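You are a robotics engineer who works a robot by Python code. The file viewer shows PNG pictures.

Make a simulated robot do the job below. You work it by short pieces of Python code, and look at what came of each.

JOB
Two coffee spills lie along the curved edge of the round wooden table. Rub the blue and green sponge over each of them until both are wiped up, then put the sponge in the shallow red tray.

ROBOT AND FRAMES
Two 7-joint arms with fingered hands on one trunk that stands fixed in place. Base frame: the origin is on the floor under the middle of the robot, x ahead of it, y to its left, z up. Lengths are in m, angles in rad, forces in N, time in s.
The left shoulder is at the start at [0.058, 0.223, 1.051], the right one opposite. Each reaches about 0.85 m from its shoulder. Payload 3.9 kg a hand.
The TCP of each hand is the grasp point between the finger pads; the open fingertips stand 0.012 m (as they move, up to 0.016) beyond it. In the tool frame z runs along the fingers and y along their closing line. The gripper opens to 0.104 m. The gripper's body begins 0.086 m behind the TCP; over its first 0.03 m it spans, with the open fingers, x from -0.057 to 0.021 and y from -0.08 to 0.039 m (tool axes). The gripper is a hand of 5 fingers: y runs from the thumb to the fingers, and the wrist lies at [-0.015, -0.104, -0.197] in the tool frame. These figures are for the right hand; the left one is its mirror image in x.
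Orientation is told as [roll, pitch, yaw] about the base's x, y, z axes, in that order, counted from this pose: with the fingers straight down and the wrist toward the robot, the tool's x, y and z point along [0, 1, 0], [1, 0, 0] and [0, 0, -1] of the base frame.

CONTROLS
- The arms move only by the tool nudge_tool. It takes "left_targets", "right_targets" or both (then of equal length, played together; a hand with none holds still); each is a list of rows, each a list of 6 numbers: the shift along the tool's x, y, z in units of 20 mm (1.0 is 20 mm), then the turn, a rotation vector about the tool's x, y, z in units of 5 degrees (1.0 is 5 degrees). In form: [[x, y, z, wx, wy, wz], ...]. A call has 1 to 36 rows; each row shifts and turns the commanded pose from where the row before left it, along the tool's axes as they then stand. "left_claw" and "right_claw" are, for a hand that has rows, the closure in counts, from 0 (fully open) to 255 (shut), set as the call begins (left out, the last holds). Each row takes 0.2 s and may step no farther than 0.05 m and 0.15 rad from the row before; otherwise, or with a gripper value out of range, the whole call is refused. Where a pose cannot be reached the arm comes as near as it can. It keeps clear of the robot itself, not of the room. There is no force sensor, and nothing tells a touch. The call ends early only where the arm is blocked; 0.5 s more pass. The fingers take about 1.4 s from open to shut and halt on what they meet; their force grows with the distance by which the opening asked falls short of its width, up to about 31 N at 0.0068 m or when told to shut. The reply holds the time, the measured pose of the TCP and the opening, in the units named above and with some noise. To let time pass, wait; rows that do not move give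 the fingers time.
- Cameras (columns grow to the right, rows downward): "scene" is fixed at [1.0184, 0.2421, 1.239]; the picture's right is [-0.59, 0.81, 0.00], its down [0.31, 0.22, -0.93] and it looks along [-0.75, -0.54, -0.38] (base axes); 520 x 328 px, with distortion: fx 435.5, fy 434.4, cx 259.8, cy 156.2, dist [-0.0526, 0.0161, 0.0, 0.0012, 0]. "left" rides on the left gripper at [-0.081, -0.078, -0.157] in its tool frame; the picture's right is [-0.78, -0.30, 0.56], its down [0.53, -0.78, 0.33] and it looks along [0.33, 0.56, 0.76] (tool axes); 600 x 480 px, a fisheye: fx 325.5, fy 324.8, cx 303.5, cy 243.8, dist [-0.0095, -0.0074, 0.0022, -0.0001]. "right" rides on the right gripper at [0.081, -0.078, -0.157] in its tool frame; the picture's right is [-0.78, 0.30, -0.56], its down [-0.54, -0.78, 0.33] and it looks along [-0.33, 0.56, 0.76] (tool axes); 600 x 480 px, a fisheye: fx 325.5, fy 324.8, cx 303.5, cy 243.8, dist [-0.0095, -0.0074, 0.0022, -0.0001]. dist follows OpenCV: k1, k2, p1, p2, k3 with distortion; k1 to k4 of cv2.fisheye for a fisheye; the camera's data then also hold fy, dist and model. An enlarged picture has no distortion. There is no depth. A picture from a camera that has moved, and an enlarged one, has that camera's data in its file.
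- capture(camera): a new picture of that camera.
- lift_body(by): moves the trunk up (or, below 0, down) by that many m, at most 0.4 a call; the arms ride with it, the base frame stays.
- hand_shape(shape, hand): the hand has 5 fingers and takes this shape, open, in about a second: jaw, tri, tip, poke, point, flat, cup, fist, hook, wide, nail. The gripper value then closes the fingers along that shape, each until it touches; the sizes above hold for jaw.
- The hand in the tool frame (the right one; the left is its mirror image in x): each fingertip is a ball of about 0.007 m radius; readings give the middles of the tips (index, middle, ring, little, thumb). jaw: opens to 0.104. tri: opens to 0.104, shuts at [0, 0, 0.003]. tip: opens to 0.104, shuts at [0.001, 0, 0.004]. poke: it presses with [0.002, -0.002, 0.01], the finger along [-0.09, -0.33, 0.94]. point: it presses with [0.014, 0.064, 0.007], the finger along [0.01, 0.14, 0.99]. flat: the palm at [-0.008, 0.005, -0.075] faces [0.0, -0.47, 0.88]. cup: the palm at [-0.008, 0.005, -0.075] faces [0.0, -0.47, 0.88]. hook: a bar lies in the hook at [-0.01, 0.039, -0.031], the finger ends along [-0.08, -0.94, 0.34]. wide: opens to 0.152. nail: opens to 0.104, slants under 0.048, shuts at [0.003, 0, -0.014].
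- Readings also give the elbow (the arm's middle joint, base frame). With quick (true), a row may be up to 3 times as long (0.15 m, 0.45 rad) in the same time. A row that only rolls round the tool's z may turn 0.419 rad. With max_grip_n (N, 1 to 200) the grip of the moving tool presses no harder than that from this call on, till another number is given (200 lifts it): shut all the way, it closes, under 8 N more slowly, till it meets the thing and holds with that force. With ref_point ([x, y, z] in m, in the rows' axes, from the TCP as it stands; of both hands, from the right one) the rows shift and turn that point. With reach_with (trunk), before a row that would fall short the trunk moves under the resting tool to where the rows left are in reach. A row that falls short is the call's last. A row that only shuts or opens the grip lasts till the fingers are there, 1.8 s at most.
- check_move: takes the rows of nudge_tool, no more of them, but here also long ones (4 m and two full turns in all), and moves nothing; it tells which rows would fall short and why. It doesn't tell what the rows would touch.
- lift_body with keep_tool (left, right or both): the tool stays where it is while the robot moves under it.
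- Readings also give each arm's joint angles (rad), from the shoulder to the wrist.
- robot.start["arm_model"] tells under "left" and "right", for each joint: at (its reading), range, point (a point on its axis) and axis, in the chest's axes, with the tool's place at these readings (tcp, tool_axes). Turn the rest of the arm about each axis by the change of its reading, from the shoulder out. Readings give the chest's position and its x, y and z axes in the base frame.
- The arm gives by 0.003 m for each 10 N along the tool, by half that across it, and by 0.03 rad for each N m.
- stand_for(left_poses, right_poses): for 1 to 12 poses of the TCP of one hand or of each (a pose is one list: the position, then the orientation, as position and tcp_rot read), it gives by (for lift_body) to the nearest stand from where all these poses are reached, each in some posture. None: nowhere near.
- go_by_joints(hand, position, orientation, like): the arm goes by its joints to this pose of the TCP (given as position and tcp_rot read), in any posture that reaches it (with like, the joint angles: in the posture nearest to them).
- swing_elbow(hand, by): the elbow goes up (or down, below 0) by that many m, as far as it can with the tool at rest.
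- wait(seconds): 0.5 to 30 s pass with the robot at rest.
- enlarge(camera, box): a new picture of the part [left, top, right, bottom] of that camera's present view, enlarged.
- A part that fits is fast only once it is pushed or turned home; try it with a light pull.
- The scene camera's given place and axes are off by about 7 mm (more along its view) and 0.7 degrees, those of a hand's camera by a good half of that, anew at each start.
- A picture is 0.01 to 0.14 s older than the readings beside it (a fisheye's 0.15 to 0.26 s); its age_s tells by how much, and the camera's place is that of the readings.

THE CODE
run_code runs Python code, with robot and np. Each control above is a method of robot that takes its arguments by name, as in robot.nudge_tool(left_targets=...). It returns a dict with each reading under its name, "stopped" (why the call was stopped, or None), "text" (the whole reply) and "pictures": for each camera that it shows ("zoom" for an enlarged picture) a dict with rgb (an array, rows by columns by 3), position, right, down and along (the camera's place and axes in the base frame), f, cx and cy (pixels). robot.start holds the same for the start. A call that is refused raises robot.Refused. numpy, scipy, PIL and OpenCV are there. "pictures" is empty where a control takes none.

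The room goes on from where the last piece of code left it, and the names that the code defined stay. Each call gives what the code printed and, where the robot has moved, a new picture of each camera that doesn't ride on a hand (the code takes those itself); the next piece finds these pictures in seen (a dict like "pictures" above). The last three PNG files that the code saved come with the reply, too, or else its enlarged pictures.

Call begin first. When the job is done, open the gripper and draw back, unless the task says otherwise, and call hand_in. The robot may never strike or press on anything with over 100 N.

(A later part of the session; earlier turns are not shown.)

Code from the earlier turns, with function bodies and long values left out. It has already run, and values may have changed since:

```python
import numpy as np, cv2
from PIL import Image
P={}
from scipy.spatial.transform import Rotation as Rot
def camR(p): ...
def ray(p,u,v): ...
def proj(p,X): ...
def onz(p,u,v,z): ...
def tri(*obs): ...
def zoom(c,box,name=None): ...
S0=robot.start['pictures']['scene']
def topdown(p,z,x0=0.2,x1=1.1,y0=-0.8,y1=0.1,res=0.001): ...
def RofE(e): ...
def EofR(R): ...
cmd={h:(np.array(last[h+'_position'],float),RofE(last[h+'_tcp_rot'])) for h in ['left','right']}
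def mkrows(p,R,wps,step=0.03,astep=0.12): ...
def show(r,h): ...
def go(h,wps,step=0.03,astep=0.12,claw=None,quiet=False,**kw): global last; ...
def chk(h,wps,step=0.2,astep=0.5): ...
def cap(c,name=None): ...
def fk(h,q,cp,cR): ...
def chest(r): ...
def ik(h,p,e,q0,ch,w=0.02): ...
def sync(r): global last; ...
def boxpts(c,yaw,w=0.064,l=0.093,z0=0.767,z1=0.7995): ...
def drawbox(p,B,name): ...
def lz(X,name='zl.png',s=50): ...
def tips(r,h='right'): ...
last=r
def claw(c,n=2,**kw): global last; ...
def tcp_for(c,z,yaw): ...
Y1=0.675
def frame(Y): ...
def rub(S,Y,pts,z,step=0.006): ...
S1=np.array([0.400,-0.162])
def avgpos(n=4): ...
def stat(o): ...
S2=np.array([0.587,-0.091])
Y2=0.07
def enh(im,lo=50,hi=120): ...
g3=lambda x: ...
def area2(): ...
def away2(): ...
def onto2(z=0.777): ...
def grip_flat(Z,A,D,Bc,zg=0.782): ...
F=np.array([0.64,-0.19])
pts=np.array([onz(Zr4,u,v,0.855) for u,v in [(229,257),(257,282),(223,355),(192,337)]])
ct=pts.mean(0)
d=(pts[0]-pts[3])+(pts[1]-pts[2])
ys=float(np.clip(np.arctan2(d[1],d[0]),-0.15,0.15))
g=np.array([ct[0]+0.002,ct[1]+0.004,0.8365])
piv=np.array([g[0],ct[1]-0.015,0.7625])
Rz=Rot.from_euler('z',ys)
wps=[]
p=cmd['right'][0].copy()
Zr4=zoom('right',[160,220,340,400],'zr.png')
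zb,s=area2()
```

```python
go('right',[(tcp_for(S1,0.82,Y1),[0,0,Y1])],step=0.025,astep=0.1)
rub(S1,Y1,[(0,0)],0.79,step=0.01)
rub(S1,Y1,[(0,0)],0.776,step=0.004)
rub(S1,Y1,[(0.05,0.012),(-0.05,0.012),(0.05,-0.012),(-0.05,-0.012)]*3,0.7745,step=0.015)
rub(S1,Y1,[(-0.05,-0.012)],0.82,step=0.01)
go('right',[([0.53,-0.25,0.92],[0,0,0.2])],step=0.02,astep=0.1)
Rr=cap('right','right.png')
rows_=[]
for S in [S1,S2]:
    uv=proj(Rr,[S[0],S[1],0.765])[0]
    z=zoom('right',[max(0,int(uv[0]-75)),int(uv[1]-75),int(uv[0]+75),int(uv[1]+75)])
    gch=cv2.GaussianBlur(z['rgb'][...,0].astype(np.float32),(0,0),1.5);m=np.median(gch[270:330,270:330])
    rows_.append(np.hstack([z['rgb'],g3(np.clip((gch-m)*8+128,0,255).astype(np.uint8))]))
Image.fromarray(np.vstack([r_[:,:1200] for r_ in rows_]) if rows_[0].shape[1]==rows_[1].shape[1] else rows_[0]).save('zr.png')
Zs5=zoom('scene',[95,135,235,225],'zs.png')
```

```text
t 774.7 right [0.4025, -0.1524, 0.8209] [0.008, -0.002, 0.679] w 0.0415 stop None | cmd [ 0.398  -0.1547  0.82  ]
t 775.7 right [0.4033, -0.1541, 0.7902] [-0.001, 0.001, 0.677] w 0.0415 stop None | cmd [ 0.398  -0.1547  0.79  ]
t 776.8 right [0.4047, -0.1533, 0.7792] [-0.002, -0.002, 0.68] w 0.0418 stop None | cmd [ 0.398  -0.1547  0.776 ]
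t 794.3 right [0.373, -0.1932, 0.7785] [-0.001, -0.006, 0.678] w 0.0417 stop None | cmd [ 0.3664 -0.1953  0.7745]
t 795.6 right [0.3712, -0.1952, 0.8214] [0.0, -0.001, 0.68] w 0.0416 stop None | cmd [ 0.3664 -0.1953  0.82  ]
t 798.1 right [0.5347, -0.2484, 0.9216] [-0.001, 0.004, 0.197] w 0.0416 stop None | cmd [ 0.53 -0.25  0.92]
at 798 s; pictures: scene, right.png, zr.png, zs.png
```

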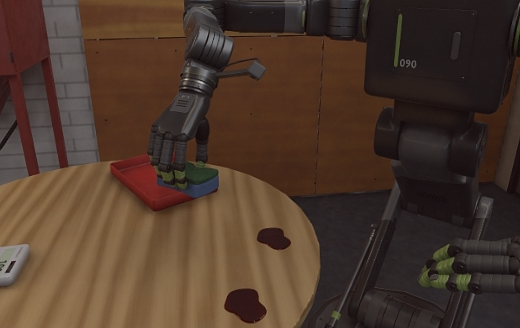

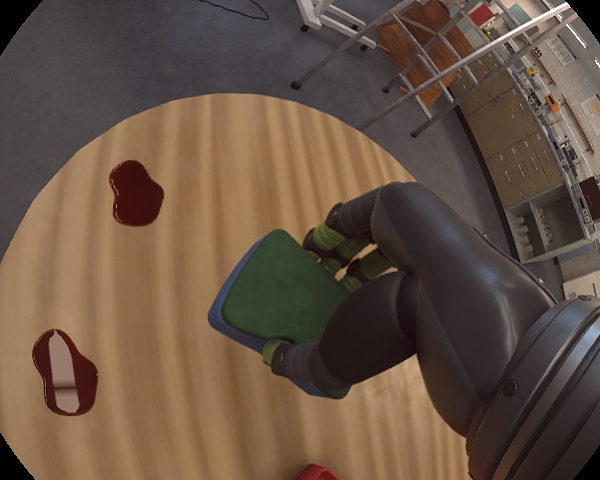

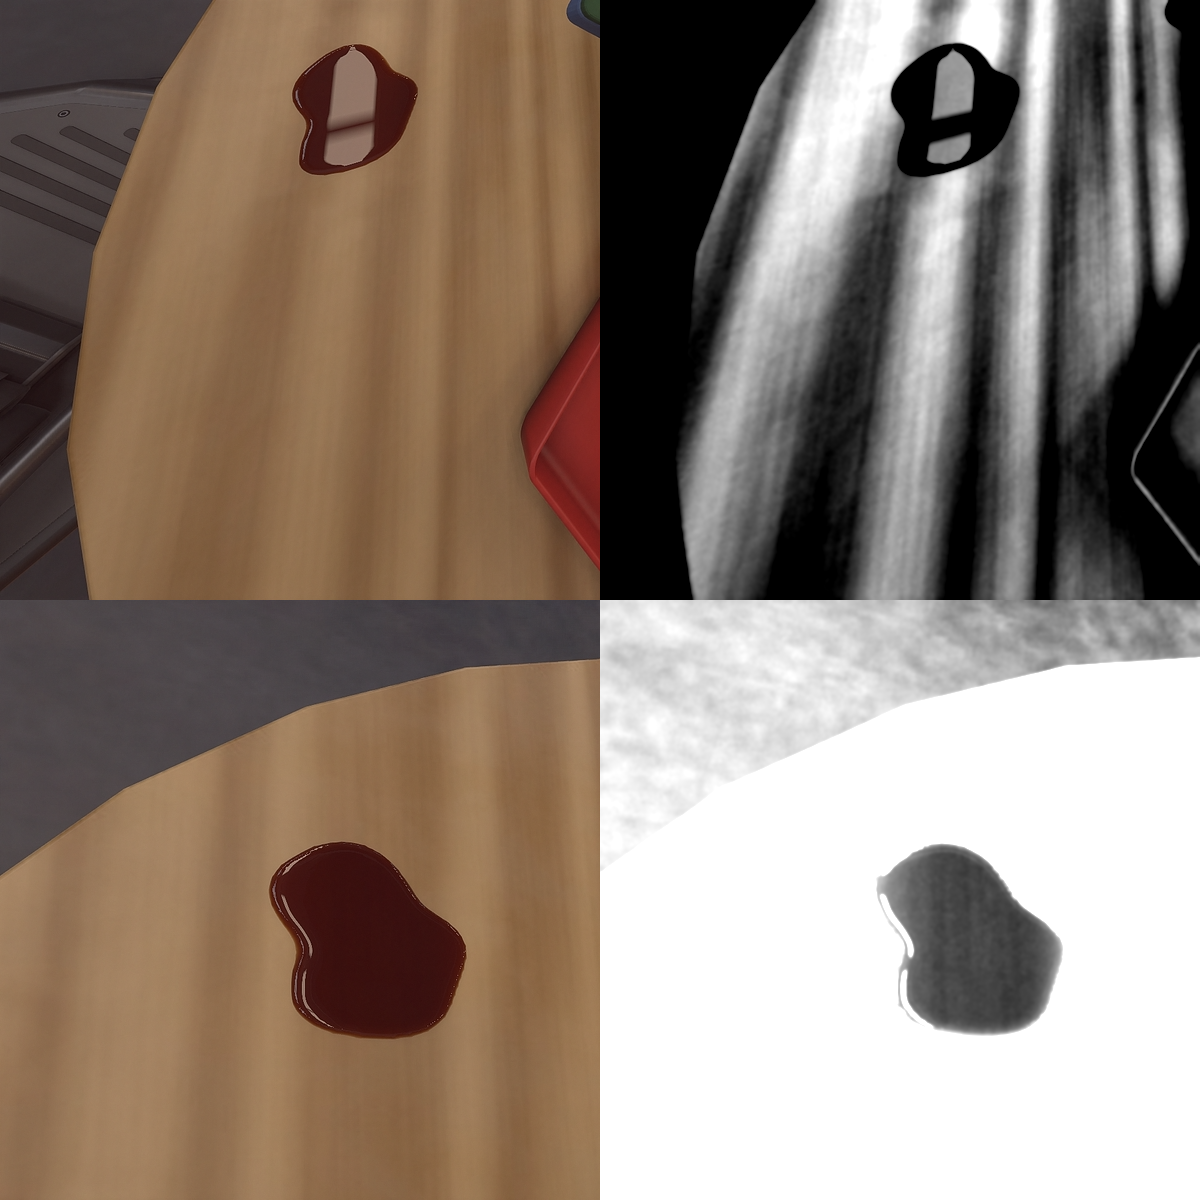

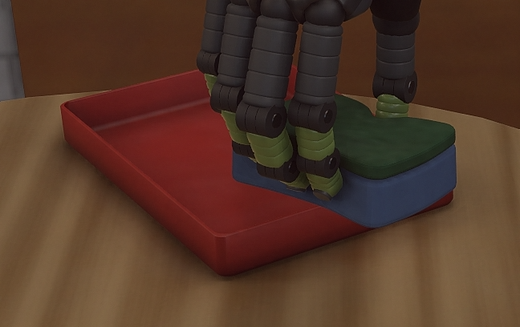

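```python
sync(robot.wait(seconds=0.5))
T1=onz(P['right'],228,256,0.793);T2=onz(P['right'],151,334,0.793);T3=onz(P['right'],286,442,0.793)
print(tri((P['right'],228,256),(S0,156,197)),tri((P['right'],151,334),(S0,218,181)),tri((P['right'],286,442),(S0,168,150)))
TC=(T1+T3)/2;yt=np.arctan2(*(T1-T2)[1::-1]);print(T1,T2,T3,TC,yt)
pt=tcp_for(TC,0.87,yt)
chk('right',[(pt,[0,0,yt]),([pt[0],pt[1],0.785],None),([pt[0],pt[1],0.98],None)],0.05,0.15)
go('right',[([pt[0],pt[1],0.89],[0,0,yt])],step=0.02,astep=0.1)
go('right',[([pt[0],pt[1],0.83],None)],step=0.012)
cap('right','right.png');L2=cap('left');lz([TC[0],TC[1],0.8],s=55);zoom('scene',[95,115,235,225],'zs.png');
```

```text
(array([ 0.4679, -0.4302,  0.7999]), [0.0032, 0.0032]) (array([ 0.3116, -0.3857,  0.7915]), [0.0048, 0.0048]) (array([ 0.2453, -0.6316,  0.7934]), [0.003, 0.003])
[ 0.46896272 -0.42897264  0.793     ] [ 0.30841001 -0.38181524  0.793     ] [ 0.2436958 -0.6289602  0.793    ] [ 0.35632926 -0.52896642  0.793     ] -0.28568459521013634
every row is in reach
right fingertips at the last pose, as now bent (base frame): [[0.391, -0.528, 0.974], [0.385, -0.543, 0.974], [0.376, -0.558, 0.977], [0.372, -0.571, 0.99], [0.331, -0.514, 0.975]]
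t 803.1 right [0.3636, -0.5249, 0.8869] [0.006, 0.005, -0.283] w 0.0416 stop None | cmd [ 0.3612 -0.5231  0.89  ]
t 804.4 right [0.3621, -0.5236, 0.8283] [0.006, 0.005, -0.283] w 0.0416 stop None | cmd [ 0.3612 -0.5231  0.83  ]
at 804 s; pictures: scene, right.png, zl.png, zs.png
```

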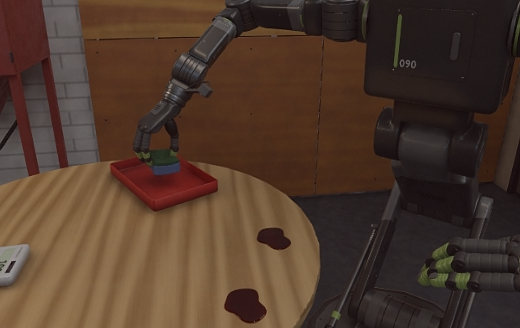

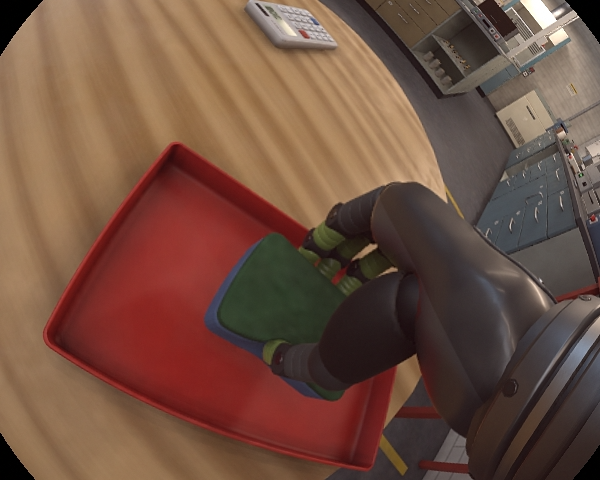

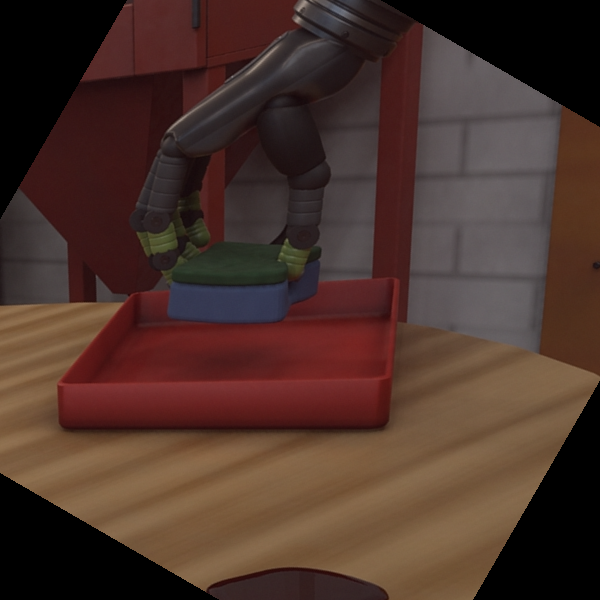

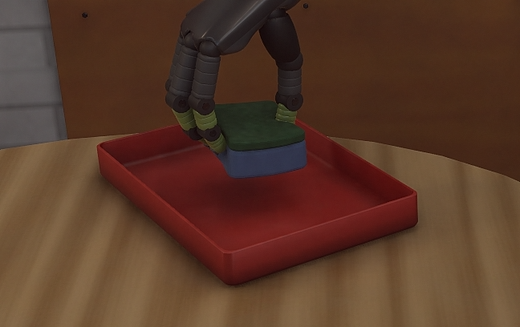

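```python
go('right',[([pt[0]-0.003,pt[1],0.80],None)],step=0.008)
go('right',[([pt[0]-0.003,pt[1],0.788],None)],step=0.003)
zoom('scene',[95,115,235,225],'zs0.png')
for c in [115,90,50]: claw(c,3)
go('right',[([pt[0]-0.003,pt[1],0.82],None)],step=0.008)
go('right',[([pt[0],pt[1],0.90],None),([0.40,-0.45,1.0],[0,0,0])],step=0.02,claw=0)
robot.wait(seconds=5)
Rr=cap('right','right.png');zoom('scene',[90,130,350,328],'zs.png');print(area2()[1])
```

```text
t 806.1 right [0.3582, -0.5224, 0.7985] [0.006, 0.005, -0.283] w 0.0416 stop None | cmd [ 0.3582 -0.5231  0.8   ]
t 807.2 right [0.3585, -0.524, 0.787] [0.005, 0.004, -0.285] w 0.0416 stop None | cmd [ 0.3582 -0.5231  0.788 ]
claw 115 w 0.0552 [0.3576, -0.5222, 0.7857] None
claw 90 w 0.0669 [0.3577, -0.5225, 0.7854] None
claw 50 w 0.0831 [0.3577, -0.5224, 0.7855] None
t 812.8 right [0.3594, -0.5229, 0.8177] [0.005, 0.006, -0.284] w 0.0833 stop None | cmd [ 0.3582 -0.5231  0.82  ]
t 815.6 right [0.4024, -0.4507, 0.9985] [0.005, 0.005, 0.001] w 0.1039 stop None | cmd [ 0.4  -0.45  1.  ]
([144, 104, 236, 197, 32529], array([44.9, 21.2, 20.9]))
at 821 s; pictures: scene, zs0.png, right.png, zs.png
```

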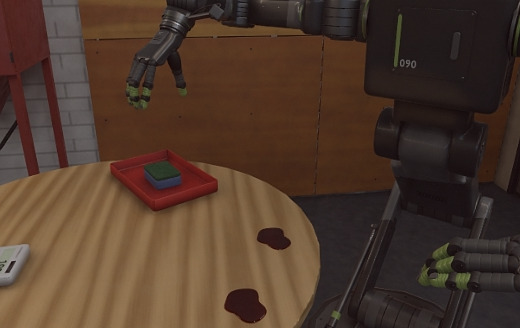

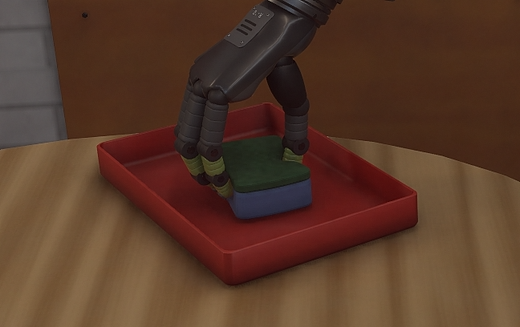

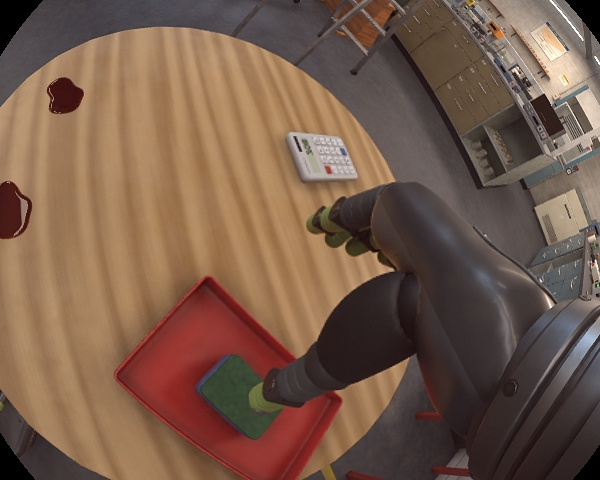

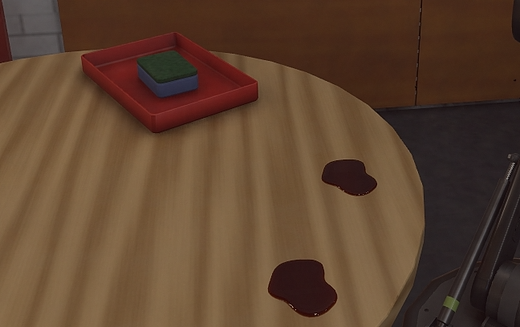

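Request:
hand_in()

```text
Handed in.
```

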